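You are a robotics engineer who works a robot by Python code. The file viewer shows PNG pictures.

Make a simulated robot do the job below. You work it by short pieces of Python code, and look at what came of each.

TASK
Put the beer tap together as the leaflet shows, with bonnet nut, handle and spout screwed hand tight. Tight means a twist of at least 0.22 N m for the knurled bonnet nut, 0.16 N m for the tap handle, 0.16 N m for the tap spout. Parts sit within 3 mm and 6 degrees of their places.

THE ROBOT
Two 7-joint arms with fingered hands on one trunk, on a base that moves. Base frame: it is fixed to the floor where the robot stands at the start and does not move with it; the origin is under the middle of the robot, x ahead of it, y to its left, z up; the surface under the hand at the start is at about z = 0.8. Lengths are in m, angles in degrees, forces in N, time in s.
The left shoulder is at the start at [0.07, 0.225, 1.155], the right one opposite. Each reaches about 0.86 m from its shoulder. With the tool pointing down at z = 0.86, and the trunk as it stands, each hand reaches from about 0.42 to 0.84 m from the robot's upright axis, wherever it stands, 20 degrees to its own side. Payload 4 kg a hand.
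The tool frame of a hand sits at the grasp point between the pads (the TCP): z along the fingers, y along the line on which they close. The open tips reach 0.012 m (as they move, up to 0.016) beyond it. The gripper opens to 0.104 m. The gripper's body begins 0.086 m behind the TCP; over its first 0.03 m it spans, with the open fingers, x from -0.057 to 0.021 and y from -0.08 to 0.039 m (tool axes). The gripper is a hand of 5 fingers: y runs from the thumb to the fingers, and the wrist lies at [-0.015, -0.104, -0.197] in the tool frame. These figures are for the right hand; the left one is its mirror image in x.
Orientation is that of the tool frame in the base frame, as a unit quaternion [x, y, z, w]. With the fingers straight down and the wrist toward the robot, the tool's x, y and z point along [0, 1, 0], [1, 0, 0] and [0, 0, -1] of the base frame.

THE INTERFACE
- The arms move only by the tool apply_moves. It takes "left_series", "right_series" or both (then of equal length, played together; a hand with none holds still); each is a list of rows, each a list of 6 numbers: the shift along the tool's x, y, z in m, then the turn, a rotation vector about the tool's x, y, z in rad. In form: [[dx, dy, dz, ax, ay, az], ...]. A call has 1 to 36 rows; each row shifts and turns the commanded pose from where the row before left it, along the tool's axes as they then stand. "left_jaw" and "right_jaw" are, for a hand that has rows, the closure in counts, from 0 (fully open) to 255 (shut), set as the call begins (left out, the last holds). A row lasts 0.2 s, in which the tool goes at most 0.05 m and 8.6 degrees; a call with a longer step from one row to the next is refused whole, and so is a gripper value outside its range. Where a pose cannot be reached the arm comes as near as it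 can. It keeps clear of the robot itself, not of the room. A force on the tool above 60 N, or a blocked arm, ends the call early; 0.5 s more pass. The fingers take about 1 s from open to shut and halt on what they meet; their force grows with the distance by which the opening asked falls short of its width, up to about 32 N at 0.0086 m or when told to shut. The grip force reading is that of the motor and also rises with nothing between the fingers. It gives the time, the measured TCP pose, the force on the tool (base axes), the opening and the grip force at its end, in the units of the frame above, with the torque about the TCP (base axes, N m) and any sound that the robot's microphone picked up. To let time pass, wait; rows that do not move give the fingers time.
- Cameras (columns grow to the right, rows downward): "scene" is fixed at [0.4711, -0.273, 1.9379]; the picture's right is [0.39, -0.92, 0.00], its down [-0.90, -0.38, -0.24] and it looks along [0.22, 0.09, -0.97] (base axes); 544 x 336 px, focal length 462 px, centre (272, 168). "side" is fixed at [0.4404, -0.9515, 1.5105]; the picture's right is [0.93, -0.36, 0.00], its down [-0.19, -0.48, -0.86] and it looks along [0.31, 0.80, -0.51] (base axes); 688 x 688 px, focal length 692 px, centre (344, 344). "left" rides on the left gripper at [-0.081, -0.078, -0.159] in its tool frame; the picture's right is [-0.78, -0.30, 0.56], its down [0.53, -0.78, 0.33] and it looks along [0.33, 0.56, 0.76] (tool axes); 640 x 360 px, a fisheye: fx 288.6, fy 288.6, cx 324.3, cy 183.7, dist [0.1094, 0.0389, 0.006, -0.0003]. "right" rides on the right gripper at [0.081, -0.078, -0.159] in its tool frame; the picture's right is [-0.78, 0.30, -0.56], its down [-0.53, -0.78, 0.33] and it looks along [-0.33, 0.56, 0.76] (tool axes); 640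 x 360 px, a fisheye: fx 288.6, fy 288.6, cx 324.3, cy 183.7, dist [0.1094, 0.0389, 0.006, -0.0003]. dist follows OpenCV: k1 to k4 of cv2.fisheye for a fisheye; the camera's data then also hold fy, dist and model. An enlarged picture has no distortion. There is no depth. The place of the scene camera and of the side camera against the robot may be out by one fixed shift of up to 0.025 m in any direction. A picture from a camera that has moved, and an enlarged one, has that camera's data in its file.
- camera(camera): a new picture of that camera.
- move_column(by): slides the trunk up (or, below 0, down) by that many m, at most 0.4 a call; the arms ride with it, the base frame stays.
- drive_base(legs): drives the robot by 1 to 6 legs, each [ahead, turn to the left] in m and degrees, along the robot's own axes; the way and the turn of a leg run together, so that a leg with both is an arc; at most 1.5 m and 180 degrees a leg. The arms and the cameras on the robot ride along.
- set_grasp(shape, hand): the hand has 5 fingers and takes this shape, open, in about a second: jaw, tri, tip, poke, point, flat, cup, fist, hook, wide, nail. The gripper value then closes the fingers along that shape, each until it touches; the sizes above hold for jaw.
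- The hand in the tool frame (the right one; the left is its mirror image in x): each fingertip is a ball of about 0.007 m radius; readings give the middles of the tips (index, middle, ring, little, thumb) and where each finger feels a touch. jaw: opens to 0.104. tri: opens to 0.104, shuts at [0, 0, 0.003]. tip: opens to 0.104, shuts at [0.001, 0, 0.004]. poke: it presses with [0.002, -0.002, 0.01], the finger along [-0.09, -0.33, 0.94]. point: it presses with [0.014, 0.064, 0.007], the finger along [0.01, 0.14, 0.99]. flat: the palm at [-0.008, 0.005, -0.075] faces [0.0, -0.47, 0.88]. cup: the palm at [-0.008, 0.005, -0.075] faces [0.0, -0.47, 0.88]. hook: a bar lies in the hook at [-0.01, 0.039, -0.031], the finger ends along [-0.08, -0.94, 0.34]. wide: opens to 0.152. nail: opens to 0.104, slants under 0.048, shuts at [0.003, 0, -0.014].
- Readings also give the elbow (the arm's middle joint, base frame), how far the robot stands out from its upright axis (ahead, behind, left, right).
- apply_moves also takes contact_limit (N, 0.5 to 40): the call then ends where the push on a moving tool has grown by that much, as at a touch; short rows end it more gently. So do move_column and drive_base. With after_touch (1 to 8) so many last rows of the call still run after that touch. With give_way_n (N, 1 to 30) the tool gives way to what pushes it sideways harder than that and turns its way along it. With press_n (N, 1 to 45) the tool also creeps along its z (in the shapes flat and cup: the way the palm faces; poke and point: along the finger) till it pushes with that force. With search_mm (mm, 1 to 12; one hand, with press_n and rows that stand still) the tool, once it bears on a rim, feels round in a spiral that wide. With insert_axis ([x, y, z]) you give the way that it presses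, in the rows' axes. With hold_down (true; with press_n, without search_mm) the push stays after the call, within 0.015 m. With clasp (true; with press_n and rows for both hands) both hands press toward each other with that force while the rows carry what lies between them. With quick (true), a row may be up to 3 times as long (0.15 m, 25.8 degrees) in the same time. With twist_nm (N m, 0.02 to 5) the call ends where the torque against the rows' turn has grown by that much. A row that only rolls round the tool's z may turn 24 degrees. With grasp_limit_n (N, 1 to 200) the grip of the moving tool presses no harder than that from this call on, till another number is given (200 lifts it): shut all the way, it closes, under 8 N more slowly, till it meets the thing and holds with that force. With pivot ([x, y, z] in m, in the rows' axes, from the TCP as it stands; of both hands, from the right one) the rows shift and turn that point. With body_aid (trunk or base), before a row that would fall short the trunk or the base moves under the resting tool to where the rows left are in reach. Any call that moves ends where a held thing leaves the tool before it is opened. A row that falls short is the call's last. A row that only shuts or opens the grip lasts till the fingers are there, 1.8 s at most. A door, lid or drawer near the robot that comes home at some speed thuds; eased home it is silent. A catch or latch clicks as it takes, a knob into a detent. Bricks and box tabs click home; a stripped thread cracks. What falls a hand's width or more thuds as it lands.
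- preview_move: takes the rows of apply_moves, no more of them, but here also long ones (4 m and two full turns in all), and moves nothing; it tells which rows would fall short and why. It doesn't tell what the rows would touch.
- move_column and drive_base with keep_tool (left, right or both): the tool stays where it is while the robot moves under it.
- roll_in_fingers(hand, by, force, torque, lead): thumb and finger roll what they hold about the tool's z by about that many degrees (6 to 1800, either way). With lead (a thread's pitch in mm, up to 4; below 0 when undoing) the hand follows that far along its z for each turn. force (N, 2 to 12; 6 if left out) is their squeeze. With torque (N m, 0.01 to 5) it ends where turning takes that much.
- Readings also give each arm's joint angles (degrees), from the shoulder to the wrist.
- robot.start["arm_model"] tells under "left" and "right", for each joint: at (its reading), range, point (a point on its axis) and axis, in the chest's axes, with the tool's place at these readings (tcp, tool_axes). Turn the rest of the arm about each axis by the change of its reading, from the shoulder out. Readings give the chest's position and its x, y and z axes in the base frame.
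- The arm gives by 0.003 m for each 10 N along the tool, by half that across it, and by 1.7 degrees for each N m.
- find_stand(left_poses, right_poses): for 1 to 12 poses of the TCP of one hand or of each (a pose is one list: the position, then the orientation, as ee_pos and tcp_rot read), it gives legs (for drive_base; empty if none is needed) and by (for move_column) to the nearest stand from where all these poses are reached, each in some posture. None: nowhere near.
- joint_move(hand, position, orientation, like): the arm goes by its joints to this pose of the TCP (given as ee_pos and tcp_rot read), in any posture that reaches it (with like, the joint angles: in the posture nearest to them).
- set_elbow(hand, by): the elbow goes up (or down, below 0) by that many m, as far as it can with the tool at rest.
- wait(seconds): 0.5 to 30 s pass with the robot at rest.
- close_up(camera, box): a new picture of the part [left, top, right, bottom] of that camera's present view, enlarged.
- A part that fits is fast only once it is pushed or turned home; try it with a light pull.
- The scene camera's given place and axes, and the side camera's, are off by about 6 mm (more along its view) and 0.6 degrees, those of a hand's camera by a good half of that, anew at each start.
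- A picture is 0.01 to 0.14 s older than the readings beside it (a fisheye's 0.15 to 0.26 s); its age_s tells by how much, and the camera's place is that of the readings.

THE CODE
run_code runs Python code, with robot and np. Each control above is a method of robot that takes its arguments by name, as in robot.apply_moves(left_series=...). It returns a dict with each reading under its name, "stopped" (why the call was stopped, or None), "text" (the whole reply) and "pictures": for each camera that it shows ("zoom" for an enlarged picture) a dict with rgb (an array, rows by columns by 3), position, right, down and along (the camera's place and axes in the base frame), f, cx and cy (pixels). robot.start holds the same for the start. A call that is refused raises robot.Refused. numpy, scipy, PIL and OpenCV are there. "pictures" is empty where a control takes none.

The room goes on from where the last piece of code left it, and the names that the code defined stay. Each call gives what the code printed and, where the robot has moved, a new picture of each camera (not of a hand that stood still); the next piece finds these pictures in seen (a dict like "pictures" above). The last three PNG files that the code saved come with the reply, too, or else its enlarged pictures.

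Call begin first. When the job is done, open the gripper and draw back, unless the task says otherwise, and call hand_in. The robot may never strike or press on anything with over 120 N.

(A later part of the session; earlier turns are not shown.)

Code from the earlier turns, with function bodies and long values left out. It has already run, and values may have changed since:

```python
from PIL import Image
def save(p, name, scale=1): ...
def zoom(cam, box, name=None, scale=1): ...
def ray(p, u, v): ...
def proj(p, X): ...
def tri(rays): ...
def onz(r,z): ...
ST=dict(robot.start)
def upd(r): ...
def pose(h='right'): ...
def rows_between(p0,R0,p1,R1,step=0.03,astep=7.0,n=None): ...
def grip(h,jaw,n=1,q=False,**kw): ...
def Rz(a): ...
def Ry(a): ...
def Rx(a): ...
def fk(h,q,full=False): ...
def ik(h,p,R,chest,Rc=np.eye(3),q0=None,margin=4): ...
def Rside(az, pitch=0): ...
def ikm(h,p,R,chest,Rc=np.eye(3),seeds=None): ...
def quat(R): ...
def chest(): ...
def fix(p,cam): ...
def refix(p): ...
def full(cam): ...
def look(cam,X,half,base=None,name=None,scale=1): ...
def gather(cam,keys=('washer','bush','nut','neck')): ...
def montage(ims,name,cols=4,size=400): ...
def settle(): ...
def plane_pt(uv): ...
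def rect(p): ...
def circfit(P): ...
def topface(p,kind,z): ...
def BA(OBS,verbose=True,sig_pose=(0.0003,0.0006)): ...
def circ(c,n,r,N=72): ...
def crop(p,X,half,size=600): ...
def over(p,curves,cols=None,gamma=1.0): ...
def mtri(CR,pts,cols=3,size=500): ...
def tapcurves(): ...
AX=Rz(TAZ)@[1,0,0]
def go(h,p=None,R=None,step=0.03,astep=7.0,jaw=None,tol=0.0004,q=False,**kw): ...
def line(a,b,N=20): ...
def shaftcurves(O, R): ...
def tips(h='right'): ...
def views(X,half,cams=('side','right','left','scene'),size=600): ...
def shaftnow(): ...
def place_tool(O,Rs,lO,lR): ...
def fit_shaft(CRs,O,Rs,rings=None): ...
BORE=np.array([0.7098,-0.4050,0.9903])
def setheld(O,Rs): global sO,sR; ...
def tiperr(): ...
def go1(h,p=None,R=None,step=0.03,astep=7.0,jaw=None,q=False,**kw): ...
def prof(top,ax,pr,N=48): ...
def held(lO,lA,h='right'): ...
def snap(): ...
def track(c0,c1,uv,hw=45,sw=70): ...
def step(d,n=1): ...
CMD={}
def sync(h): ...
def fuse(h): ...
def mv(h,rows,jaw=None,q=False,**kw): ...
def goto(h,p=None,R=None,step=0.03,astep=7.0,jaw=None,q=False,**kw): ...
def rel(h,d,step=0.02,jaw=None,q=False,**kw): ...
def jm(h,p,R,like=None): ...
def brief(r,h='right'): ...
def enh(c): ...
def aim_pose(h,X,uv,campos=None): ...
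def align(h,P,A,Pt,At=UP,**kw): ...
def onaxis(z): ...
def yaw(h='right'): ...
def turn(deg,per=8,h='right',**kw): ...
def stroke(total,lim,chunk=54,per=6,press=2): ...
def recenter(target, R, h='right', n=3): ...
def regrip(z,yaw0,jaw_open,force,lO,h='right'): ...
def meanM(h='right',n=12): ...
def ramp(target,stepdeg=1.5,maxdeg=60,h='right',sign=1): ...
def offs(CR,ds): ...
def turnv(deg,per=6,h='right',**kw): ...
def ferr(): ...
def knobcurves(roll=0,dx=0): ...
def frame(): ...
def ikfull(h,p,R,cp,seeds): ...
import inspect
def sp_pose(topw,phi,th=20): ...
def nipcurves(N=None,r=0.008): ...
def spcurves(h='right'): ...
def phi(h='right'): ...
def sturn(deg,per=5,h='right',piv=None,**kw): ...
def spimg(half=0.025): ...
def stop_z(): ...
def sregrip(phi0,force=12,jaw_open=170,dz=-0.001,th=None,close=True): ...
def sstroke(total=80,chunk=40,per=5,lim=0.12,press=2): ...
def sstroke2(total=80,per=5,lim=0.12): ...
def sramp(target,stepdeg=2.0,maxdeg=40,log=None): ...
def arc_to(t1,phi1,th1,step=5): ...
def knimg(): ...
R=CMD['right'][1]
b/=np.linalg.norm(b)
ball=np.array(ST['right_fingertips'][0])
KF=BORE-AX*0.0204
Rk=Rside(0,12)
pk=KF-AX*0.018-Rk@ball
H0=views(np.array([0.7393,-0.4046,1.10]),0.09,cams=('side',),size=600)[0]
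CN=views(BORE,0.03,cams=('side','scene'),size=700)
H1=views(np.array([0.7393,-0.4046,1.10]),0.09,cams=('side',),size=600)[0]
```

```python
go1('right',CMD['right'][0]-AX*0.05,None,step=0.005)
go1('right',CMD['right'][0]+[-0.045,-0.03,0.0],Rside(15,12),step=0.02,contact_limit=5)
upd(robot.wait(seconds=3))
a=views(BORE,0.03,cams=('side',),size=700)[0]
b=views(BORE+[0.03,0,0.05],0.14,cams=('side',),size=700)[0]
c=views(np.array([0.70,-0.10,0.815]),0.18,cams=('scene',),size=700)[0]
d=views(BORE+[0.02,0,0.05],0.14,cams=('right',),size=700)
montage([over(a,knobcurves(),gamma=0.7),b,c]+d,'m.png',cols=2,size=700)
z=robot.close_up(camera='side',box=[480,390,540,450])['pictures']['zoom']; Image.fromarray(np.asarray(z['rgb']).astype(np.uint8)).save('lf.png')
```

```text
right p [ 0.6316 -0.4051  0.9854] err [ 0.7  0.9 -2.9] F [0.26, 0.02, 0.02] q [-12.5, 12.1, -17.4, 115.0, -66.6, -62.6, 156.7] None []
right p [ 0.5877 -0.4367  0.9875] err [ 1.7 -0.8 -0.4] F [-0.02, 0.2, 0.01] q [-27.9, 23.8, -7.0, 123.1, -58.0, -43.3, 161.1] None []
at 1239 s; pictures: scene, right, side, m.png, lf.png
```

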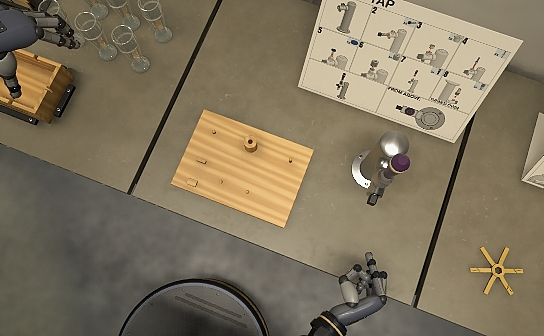

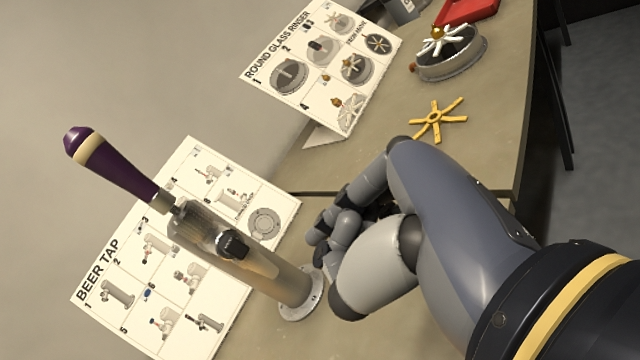

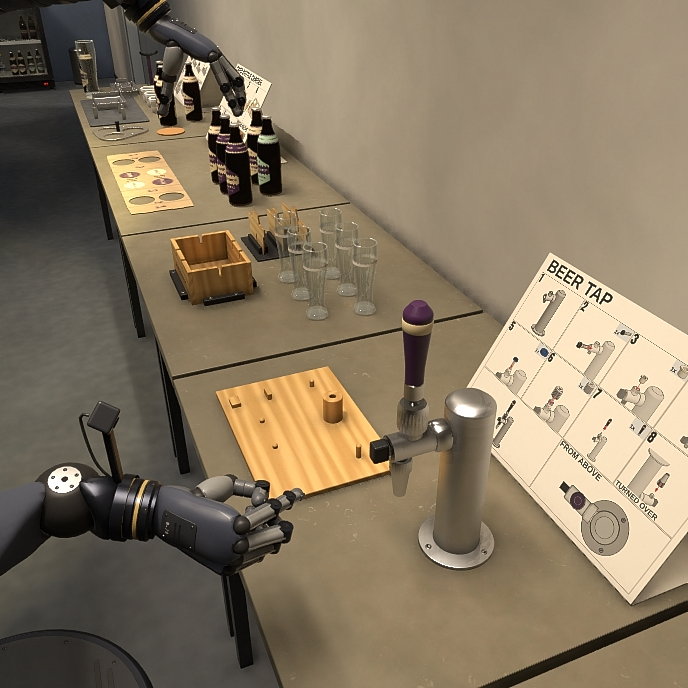

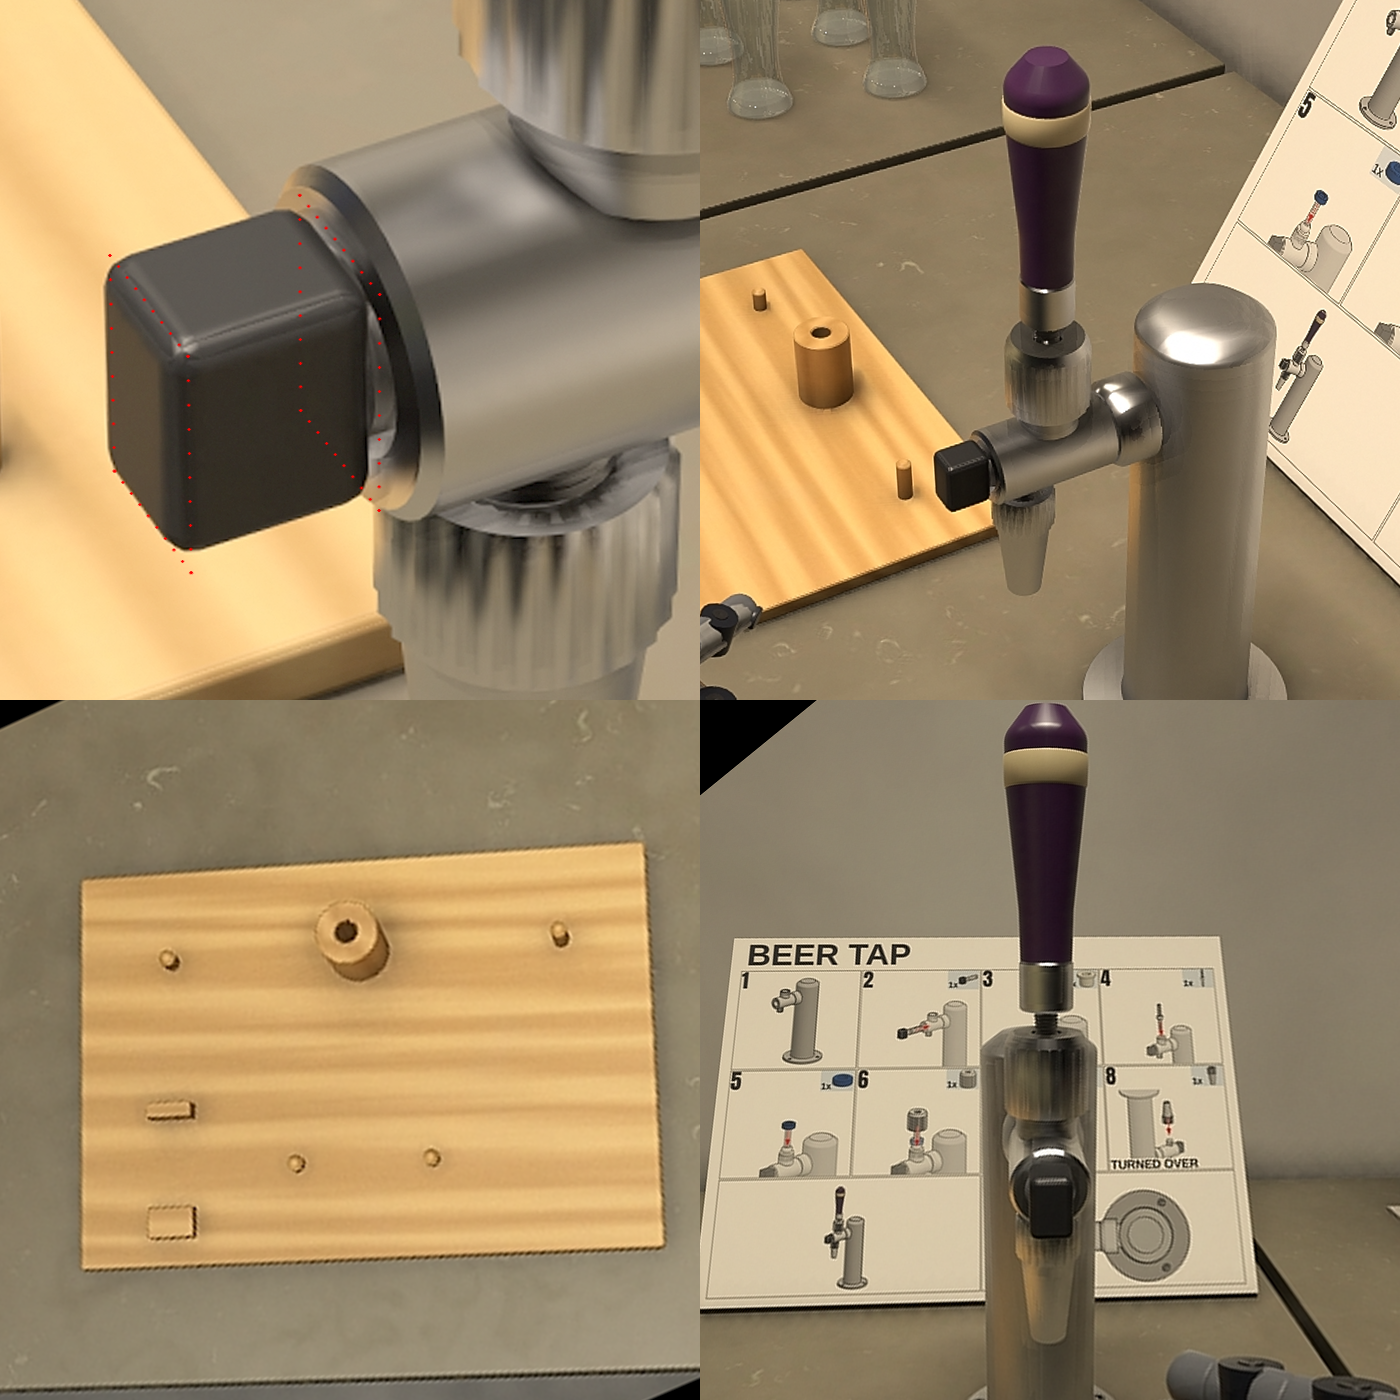

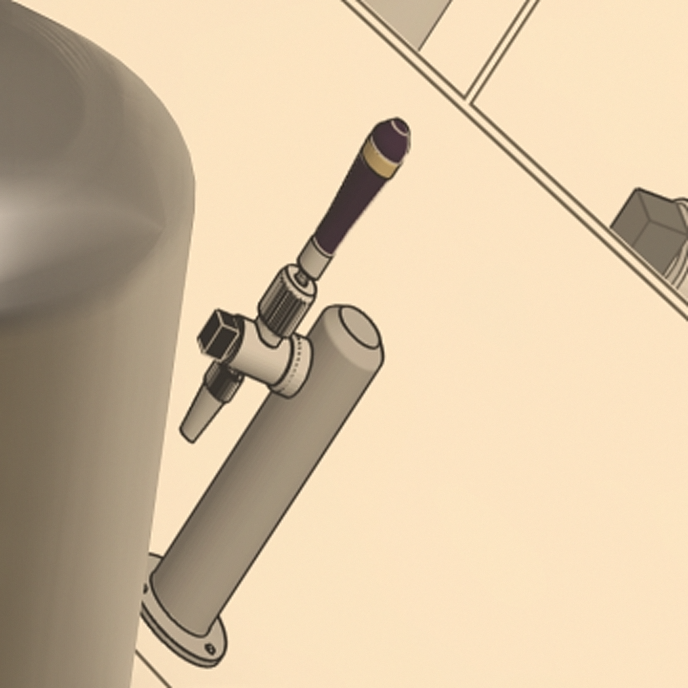

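```python
go1('right',CMD['right'][0]+[-0.04,-0.01,0.02],Rside(20,12),step=0.02,contact_limit=5)
upd(robot.set_grasp(shape='jaw',hand='right')); upd(robot.wait(seconds=2))
print(ST['right_grip_width'],ST['left_grip_width'],ST['right_mean force'],ST['left_mean force'],pose('right')[0])
ims=[]
for c in ('scene','side'):
    a=np.asarray(robot.start['pictures'][c]['rgb']).astype(np.uint8); b=np.asarray(robot.camera(camera=c)['pictures'][c]['rgb']).astype(np.uint8)
    ims+=[a,b]
montage(ims,'m.png',cols=2,size=688)
```

```text
right p [ 0.5475 -0.4483  1.0072] err [ 1.2 -2.3 -0.6] F [-0.38, -0.15, -0.33] q [-38.9, 20.6, 3.9, 130.4, -51.7, -30.8, 155.0] None []
0.1029 0.1038 [-0.15, -0.11, -0.02] [-0.21, 0.11, 0.18] [ 0.5476 -0.4483  1.0072]
at 1244 s; pictures: scene, right, side, m.png
```

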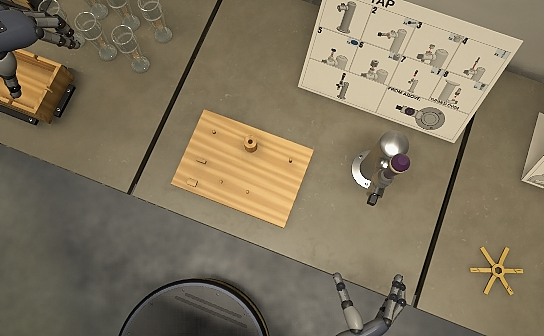

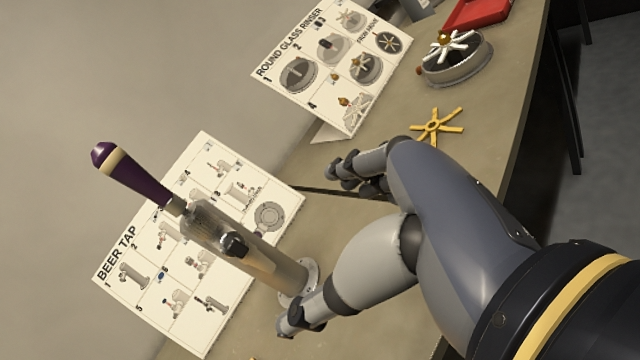

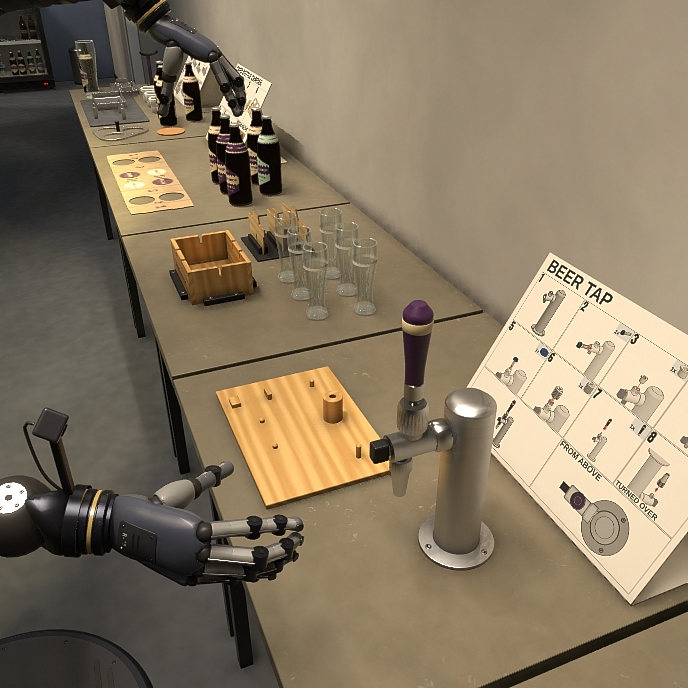

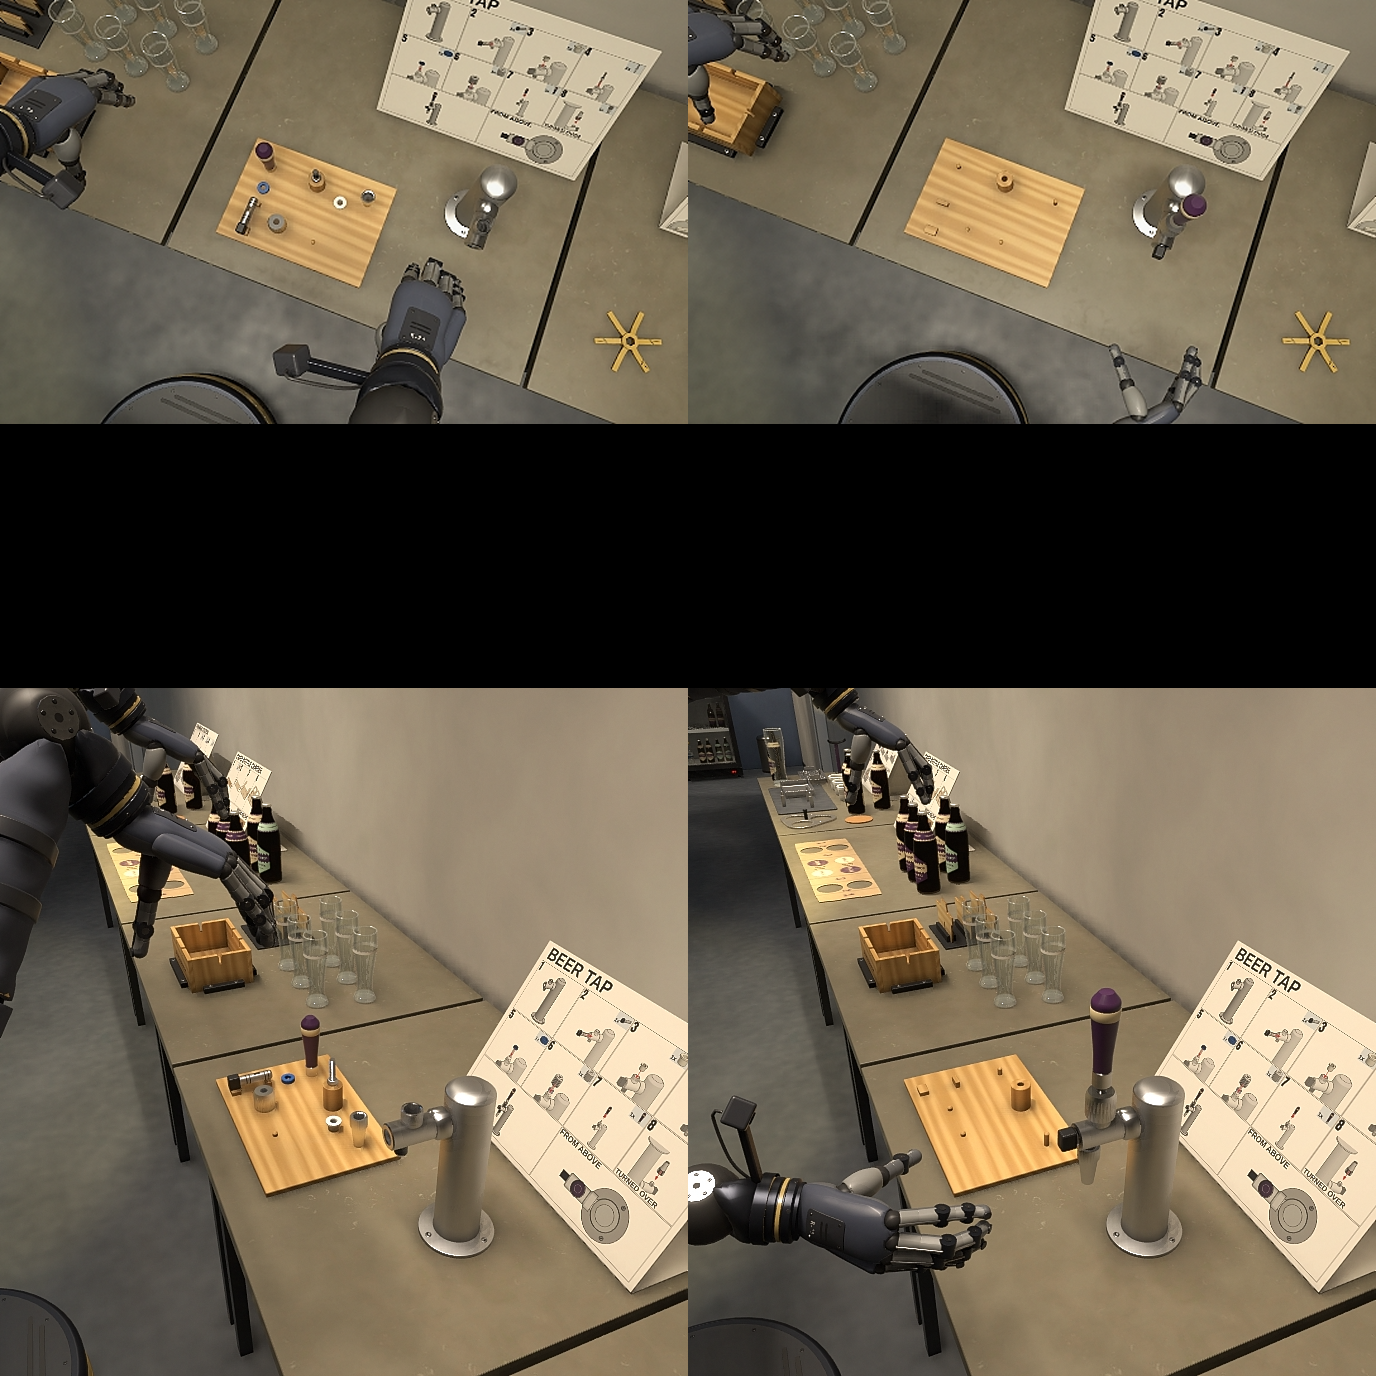

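Request:
hand_in()

```text
Handed in.
```

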